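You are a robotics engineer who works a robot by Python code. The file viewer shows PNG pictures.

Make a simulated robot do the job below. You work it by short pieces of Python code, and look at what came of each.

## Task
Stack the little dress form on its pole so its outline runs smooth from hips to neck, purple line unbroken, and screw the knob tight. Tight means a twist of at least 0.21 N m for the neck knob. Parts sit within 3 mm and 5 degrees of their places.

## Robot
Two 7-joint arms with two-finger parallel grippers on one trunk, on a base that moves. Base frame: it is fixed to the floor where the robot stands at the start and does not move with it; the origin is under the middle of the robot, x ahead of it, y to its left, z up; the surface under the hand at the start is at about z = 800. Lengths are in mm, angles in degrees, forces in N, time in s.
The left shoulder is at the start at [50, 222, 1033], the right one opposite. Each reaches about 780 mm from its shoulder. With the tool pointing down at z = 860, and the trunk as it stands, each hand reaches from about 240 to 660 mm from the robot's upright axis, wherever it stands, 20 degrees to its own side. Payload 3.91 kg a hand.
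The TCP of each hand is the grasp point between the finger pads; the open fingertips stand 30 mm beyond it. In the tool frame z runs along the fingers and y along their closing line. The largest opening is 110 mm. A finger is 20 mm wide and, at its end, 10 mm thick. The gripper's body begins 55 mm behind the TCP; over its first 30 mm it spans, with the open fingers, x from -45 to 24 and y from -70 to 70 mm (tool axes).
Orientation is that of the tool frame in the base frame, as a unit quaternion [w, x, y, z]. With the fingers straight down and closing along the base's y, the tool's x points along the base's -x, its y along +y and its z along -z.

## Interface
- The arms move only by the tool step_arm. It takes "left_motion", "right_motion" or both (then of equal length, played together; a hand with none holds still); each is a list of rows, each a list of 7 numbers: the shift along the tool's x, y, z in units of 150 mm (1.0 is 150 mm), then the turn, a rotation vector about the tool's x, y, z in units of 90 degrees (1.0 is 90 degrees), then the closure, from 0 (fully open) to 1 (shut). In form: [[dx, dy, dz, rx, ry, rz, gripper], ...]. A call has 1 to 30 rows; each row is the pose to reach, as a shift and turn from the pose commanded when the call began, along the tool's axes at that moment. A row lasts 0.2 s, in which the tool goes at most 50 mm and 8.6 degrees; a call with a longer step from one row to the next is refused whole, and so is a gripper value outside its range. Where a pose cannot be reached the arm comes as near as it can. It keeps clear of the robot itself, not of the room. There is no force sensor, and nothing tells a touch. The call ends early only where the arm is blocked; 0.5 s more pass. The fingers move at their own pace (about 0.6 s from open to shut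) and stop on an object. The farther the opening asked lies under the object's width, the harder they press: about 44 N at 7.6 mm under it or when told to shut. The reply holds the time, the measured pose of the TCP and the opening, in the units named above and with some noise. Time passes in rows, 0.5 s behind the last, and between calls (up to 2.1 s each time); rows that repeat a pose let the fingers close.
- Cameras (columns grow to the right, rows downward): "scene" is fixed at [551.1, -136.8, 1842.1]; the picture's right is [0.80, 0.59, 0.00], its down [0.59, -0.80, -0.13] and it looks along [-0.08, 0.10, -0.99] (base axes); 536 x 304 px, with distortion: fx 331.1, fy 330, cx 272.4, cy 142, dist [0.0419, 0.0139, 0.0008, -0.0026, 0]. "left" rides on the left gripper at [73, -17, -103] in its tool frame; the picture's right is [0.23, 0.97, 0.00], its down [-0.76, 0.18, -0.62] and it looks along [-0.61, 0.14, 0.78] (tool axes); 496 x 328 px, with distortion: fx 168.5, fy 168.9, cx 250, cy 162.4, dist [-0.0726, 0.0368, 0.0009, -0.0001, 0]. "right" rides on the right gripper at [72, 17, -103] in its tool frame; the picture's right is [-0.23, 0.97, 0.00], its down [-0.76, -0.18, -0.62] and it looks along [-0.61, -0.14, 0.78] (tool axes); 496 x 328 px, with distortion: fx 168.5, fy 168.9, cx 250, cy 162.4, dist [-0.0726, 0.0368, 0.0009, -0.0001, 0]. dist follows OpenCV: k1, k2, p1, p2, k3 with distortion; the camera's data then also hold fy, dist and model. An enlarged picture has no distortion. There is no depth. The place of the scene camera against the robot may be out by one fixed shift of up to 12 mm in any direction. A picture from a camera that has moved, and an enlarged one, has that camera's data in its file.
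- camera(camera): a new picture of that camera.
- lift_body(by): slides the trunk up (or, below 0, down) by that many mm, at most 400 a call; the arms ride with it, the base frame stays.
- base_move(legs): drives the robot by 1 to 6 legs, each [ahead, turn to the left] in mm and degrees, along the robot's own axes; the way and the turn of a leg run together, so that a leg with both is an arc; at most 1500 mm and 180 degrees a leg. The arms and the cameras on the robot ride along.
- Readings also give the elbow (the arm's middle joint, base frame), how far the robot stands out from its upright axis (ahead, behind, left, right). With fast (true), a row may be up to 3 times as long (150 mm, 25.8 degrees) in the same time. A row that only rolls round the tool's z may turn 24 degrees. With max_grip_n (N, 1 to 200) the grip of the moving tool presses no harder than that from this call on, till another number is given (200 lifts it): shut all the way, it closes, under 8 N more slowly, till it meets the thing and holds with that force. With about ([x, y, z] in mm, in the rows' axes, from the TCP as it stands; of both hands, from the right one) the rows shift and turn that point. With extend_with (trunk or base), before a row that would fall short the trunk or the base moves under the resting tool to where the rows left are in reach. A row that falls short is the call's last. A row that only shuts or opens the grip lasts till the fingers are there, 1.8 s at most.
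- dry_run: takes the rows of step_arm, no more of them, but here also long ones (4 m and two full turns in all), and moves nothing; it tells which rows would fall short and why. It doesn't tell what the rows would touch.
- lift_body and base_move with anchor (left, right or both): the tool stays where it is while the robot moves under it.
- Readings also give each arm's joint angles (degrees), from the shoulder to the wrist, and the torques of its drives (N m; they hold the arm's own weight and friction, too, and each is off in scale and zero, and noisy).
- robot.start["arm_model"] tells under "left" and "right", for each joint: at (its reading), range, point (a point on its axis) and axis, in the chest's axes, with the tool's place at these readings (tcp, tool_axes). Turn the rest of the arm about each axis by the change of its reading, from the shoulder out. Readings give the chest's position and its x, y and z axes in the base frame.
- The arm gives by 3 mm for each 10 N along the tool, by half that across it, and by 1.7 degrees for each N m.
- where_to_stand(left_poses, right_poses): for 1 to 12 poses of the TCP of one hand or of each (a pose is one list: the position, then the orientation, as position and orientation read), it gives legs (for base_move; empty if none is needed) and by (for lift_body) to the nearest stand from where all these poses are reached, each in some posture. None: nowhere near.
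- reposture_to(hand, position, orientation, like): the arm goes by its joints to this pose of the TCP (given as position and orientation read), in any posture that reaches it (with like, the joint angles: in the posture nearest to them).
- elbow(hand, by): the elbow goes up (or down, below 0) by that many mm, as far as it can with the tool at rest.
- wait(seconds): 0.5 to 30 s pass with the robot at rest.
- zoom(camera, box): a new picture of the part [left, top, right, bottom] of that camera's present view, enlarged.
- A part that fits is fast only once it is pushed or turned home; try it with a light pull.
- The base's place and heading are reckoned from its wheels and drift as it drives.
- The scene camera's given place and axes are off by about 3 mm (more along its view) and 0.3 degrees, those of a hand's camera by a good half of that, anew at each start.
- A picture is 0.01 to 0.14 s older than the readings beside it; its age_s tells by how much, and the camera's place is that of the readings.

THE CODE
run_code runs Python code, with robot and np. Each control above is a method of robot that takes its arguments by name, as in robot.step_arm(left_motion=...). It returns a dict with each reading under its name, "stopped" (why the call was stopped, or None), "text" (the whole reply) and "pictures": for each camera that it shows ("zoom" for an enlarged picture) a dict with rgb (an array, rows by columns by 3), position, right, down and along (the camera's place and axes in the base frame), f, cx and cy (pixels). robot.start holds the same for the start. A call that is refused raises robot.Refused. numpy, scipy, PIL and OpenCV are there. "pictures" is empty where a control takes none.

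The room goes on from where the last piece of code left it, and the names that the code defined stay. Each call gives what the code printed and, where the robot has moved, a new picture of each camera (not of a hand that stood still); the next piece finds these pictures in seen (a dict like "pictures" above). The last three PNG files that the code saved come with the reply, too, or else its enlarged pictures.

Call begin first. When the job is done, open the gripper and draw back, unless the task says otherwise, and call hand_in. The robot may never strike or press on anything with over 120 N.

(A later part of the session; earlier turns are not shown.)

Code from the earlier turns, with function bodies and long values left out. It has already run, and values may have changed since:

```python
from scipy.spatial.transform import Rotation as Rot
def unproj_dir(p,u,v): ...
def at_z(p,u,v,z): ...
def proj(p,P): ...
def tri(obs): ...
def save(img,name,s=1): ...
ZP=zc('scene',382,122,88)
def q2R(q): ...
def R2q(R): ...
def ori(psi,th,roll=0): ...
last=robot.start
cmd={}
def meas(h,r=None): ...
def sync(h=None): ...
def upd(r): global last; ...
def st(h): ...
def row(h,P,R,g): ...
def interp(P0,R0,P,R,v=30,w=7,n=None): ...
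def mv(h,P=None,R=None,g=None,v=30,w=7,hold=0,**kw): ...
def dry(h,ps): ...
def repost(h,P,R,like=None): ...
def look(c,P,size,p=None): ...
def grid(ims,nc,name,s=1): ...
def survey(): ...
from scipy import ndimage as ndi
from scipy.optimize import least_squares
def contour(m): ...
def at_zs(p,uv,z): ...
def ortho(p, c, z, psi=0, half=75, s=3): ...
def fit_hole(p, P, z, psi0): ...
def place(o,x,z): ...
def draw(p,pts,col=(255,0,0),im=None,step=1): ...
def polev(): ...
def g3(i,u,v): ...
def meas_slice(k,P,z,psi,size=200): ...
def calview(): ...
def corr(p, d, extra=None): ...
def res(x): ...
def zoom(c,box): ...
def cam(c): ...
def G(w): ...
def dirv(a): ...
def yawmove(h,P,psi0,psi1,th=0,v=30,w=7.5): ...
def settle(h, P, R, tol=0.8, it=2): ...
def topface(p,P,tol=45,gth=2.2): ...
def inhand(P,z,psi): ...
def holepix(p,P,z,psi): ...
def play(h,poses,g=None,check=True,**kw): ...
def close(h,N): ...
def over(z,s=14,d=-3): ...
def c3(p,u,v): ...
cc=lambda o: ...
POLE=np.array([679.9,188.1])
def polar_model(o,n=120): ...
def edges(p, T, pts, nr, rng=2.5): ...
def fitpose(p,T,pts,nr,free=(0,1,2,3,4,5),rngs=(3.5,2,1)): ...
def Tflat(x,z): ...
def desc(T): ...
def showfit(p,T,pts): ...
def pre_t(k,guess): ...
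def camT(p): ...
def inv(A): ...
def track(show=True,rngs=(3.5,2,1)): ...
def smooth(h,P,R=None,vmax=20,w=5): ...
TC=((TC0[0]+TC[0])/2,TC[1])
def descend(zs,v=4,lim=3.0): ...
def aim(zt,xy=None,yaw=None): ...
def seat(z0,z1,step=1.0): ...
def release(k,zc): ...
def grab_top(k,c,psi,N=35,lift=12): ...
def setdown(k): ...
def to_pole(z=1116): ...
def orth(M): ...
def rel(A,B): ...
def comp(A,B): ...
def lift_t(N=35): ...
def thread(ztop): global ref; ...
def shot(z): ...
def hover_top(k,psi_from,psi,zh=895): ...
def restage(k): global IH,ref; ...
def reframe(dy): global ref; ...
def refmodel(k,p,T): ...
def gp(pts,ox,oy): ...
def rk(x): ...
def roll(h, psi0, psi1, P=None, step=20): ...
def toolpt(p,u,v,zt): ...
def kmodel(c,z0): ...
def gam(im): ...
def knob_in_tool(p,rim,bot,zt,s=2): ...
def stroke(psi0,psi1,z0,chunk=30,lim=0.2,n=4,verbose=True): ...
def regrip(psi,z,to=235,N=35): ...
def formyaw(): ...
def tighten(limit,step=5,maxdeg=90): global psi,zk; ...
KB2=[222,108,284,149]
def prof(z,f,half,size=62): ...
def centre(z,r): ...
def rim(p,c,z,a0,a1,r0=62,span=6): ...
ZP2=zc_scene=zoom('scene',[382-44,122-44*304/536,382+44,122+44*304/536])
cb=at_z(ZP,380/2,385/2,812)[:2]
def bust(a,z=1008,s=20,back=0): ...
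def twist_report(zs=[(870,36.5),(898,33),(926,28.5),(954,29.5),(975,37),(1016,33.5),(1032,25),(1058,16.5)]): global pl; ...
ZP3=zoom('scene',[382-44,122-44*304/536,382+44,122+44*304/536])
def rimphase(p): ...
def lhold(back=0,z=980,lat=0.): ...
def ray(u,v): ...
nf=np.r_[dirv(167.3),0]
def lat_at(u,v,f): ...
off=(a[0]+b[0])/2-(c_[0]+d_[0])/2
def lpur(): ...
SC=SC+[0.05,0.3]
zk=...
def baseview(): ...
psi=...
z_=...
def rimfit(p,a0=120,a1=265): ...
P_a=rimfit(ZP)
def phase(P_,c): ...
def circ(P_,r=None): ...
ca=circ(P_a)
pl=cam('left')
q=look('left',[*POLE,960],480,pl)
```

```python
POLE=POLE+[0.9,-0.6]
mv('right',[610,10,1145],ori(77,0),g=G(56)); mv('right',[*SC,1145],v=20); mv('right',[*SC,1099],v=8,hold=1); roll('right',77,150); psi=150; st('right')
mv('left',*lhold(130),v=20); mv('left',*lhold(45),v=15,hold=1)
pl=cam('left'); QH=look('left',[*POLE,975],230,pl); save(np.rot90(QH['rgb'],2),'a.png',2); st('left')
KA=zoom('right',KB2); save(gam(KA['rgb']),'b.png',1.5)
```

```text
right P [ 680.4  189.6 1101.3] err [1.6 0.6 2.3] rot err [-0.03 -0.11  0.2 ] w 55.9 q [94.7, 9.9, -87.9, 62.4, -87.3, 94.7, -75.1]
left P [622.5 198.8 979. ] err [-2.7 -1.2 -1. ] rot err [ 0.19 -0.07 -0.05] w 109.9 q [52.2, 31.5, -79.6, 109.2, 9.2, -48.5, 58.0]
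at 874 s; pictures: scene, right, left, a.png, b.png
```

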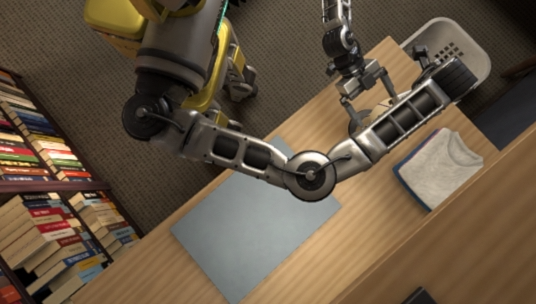

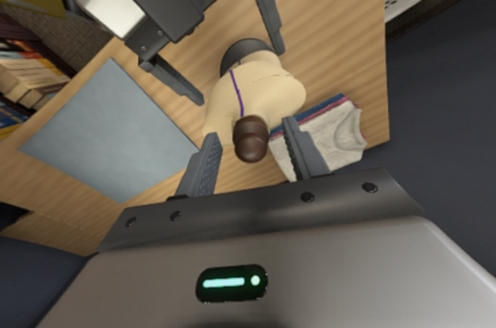

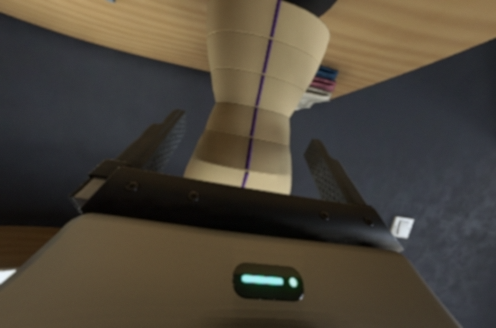

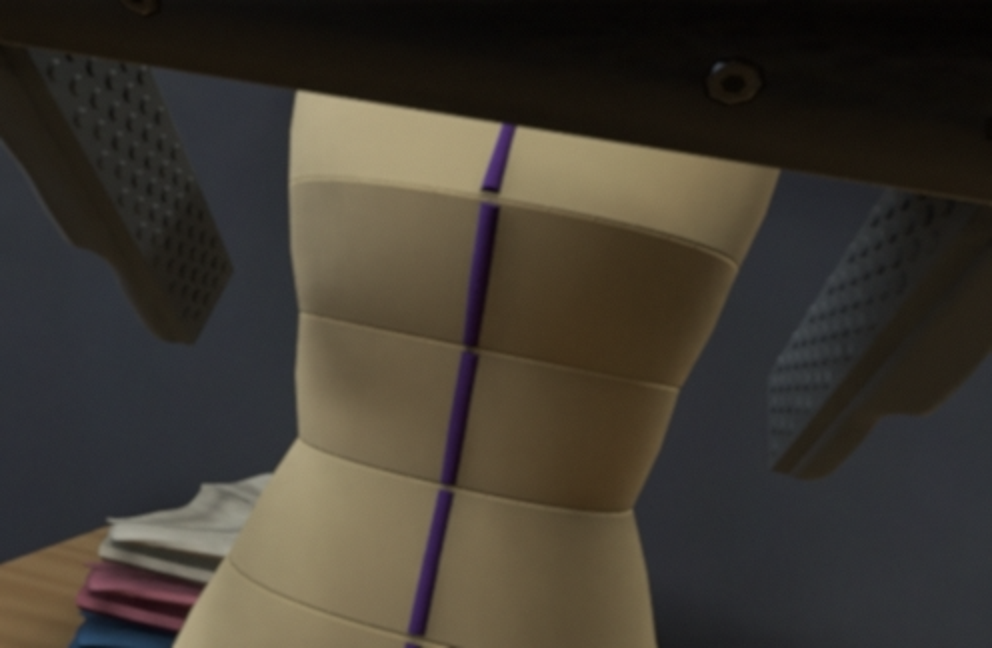

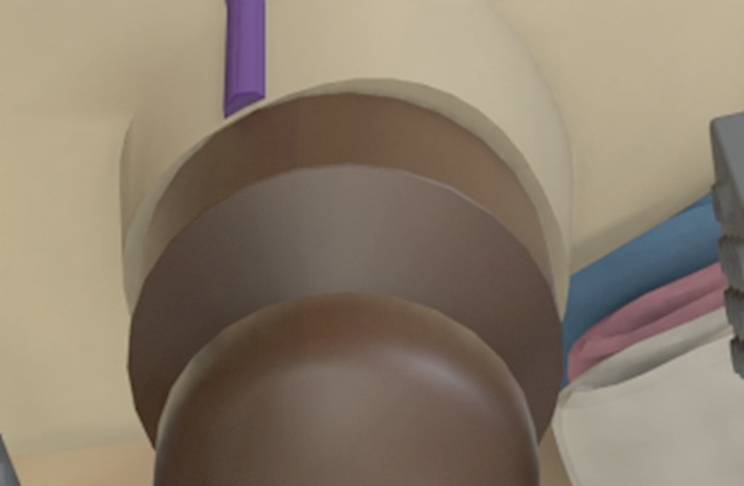

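```python
H_,W_=QH['rgb'].shape[:2]; o=QH['position']; P3=np.r_[POLE,0]
a,b=lat_at(301,313,10),lat_at(679,389,10); ft=(meas('left')[0]-P3)@nf-30*np.sin(np.radians(60))+5
c_,d_=lat_at(195,344,ft),lat_at(771,468,ft); off=(a[0]+b[0])/2-(c_[0]+d_[0])/2; print(off); assert abs(off)<4
kx,e=knob_in_tool(KA,[(128,360),(145,285),(210,205),(300,167),(355,163),(440,183),(510,232),(555,300),(563,365)],[],35.5,s=1.5); print(kx,e)
mv('left',*lhold(-1.5,lat=off),v=6,hold=1); t0=np.array(last['left_joint torques']); close('left',25); print(np.array(last['left_joint torques'])-t0)
print(last['right_joint torques']); close('right',44); print(last['right_joint torques'])
zk=1097.5; mv('right',[*SC,zk],hold=1); print(last['right_joint torques'])
def kphase():
    p=zoom('right',KB2); q=dict(p); q['position']=TC[0]; q['right'],q['down'],q['along']=TC[1].T
    g=p['rgb'].astype(float).sum(2); A=np.arange(-70,70,1.); rr=np.arange(13.5,18.5,.04); out=[]
    for a in A:
        uv=proj(q,np.c_[np.array([0.3,0.7])+np.outer(rr,dirv(a)),np.full(len(rr),35.0)]); v=ndi.map_coordinates(g,[uv[:,1],uv[:,0]],order=1)
        dv=np.gradient(ndi.gaussian_filter1d(v,3)); j=dv[8:-8].argmax()+8; w=np.clip(dv[j-8:j+9],0,None)**2; out.append((w*rr[j-8:j+9]).sum()/w.sum())
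    out=np.array(out); e=np.clip(out-np.polyval(np.polyfit(A,out,4),A),-.2,.2); s_=(e*np.exp(-24j*np.radians(A))).mean()*2
    return round(abs(s_),3),round(float(-np.degrees(np.angle(s_))/24),1)
print(kphase(),lpur())
for i in range(5):
    psi-=2; mv('right',[*SC,zk],ori(psi,0)); t=[last['right_joint torques'][6]]
    for j in range(2): upd(robot.wait(seconds=0.5)); t.append(last['right_joint torques'][6])
    lag=np.degrees(Rot.from_matrix(meas('right')[1]@cmd['right'][1].T).as_rotvec()[2])
    print(psi,t,'lag %.2f'%lag,last['right_width'],kphase(),lpur(),last['right_joint torques'][:6])
    if np.mean(t)>=0.68: break
```

```text
1.8820666874744028
[-0.96  0.29 15.9 ] 0.08
left P [670.4 191.1 979. ] err [-0.6 -0.5 -1. ] rot err [ 0.31 -0.08 -0.25] w 100.6 q [56.4, 24.9, -80.7, 98.2, 12.8, -44.8, 56.6]
[ 0.33  0.86 -0.32 -0.13  0.02 -0.17  0.01]
[15.17, 0.47, 4.92, 0.23, -0.02, 0.07, 0.1]
right P [ 680.7  189.5 1100.9] err [1.9 0.5 1.9] rot err [-0.03 -0.11 -0.13] w 29.7 q [94.7, 9.9, -88.0, 62.3, -87.3, 94.6, -74.9]
[14.9, 0.41, 4.87, 0.26, -0.05, 0.09, 0.14]
[13.78, 0.24, 4.43, 0.27, -0.05, 0.02, 0.12]
(np.float64(0.029), -0.5) [308.4, 286.4, 268.7]
148 [0.68, 0.6, 0.68] lag 1.04 29.7 (np.float64(0.034), 0.4) [308.4, 286.4, 268.9] [13.74, 0.8, 3.98, 0.1, -0.05, 0.07]
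146 [0.75, 0.78, 0.65] lag 1.12 30.3 (np.float64(0.037), -0.3) [308.3, 286.3, 268.8] [13.61, 1.04, 4.12, -0.24, -0.05, 0.15]
at 883 s; pictures: scene, right, left, 2102_zoom.png, 2107_zoom.png, 2108_zoom.png
```

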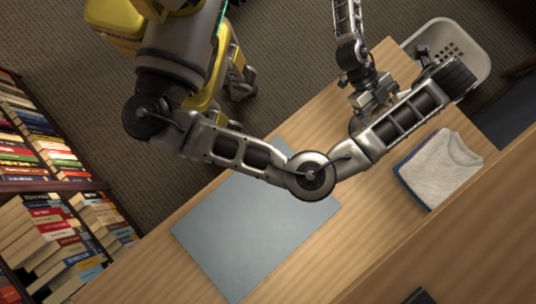

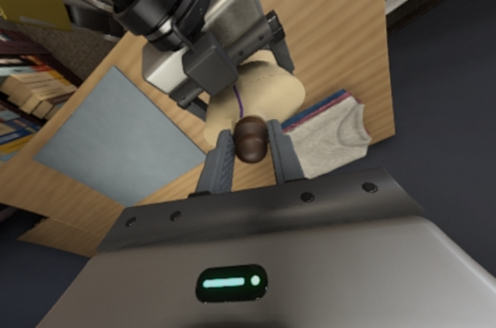

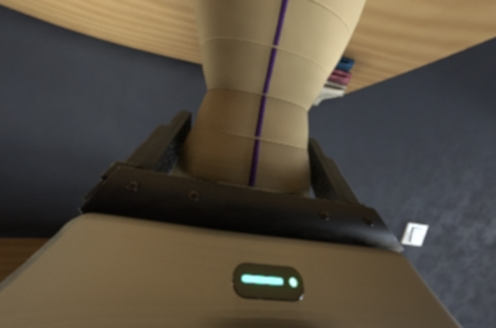

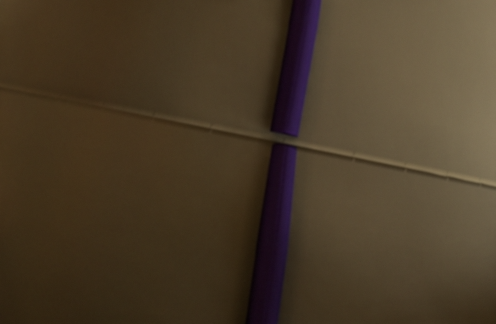

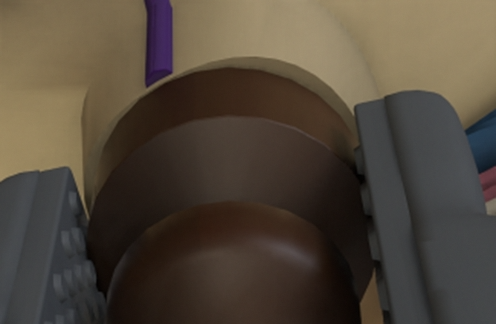

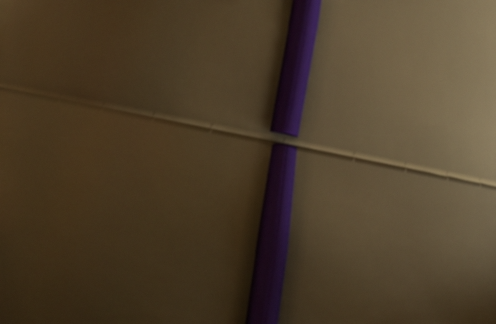

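```python
mv('right',[*SC,1099],ori(psi+1.1,0),hold=1); print(last['right_joint torques'])
mv('right',g=G(64),hold=3); mv('right',[*SC,1150],v=10); roll('right',psi+1.1,77); mv('right',[610,0,1150],v=25); mv('right',[580,-100,1120],g=0.)
mv('left',g=0.,hold=3); mv('left',*lhold(45,lat=off),v=8); mv('left',*lhold(130),v=20); mv('left',[515,225,1040],ori(160,-60))
twist_report()
z_=zoom('scene',[382-44,122-44*304/536,382+44,122+44*304/536]); P_=rimfit(z_); c_=circ(P_,ca[2]); print((c_[:2]-ca[:2]).round(2),phase(P_,c_[:2]))
q=look('left',[*POLE,1072],70); save(gam(np.rot90(q['rgb'],2)),'b.png',1.5)
mv('left',[470,280,1080],ori(160,-55)); upd(robot.wait(seconds=3))
pl=cam('left'); q=look('left',[*POLE,960],480,pl); save(np.rot90(q['rgb'],2),'a.png',2)
st('left'); st('right')
```

```text
[14.91, 1.79, 4.27, -0.18, -0.27, 0.39, 0.15]
ref 0.8 [(870, 0.6), (898, 0.4), (926, 0.3), (954, 0.8), (975, 1.3), (1016, 1.3), (1032, 2.1), (1058, 2.6)]
[ 0.86 -0.6 ] (np.float64(0.064), -4.03)
left P [ 471.1  282.5 1079.1] err [ 1.1  2.5 -0.9] rot err [ 0.08  0.35 -0.24] w 109.9 q [64.9, 72.0, -78.2, 143.7, 41.3, -43.2, 43.9]
right P [ 579.7  -98.9 1120.9] err [-0.3  1.1  0.9] rot err [-0.16  0.02  0.09] w 109.8 q [98.7, 70.5, -84.3, 127.3, -79.2, 99.3, 3.1]
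at 901 s; pictures: scene, right, left, b.png, a.png
```

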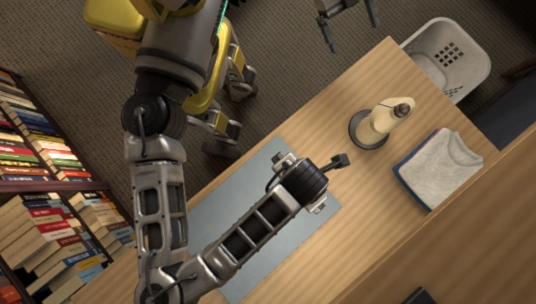

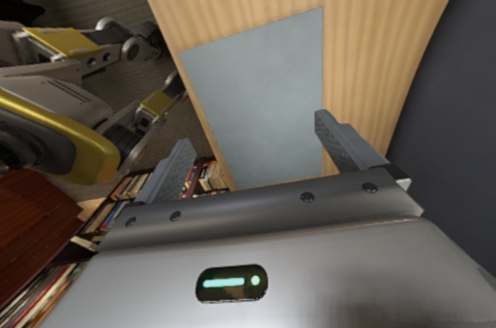

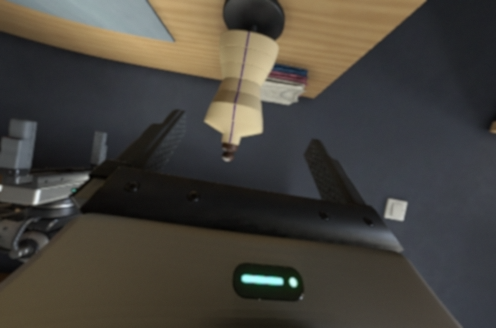

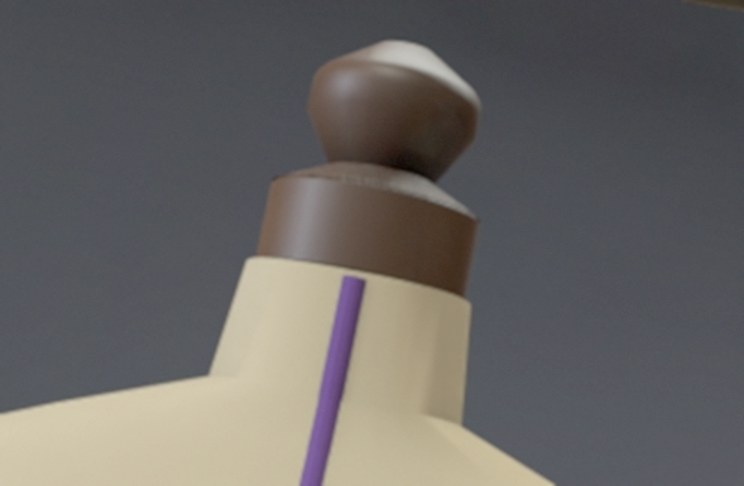

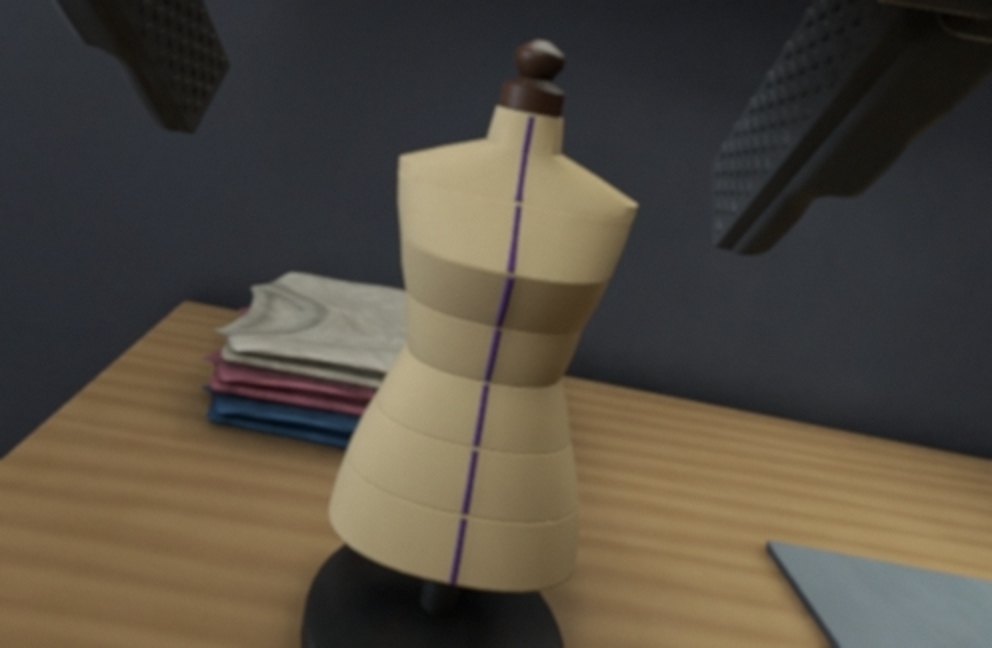

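Request:
hand_in()

```text
Handed in.
```

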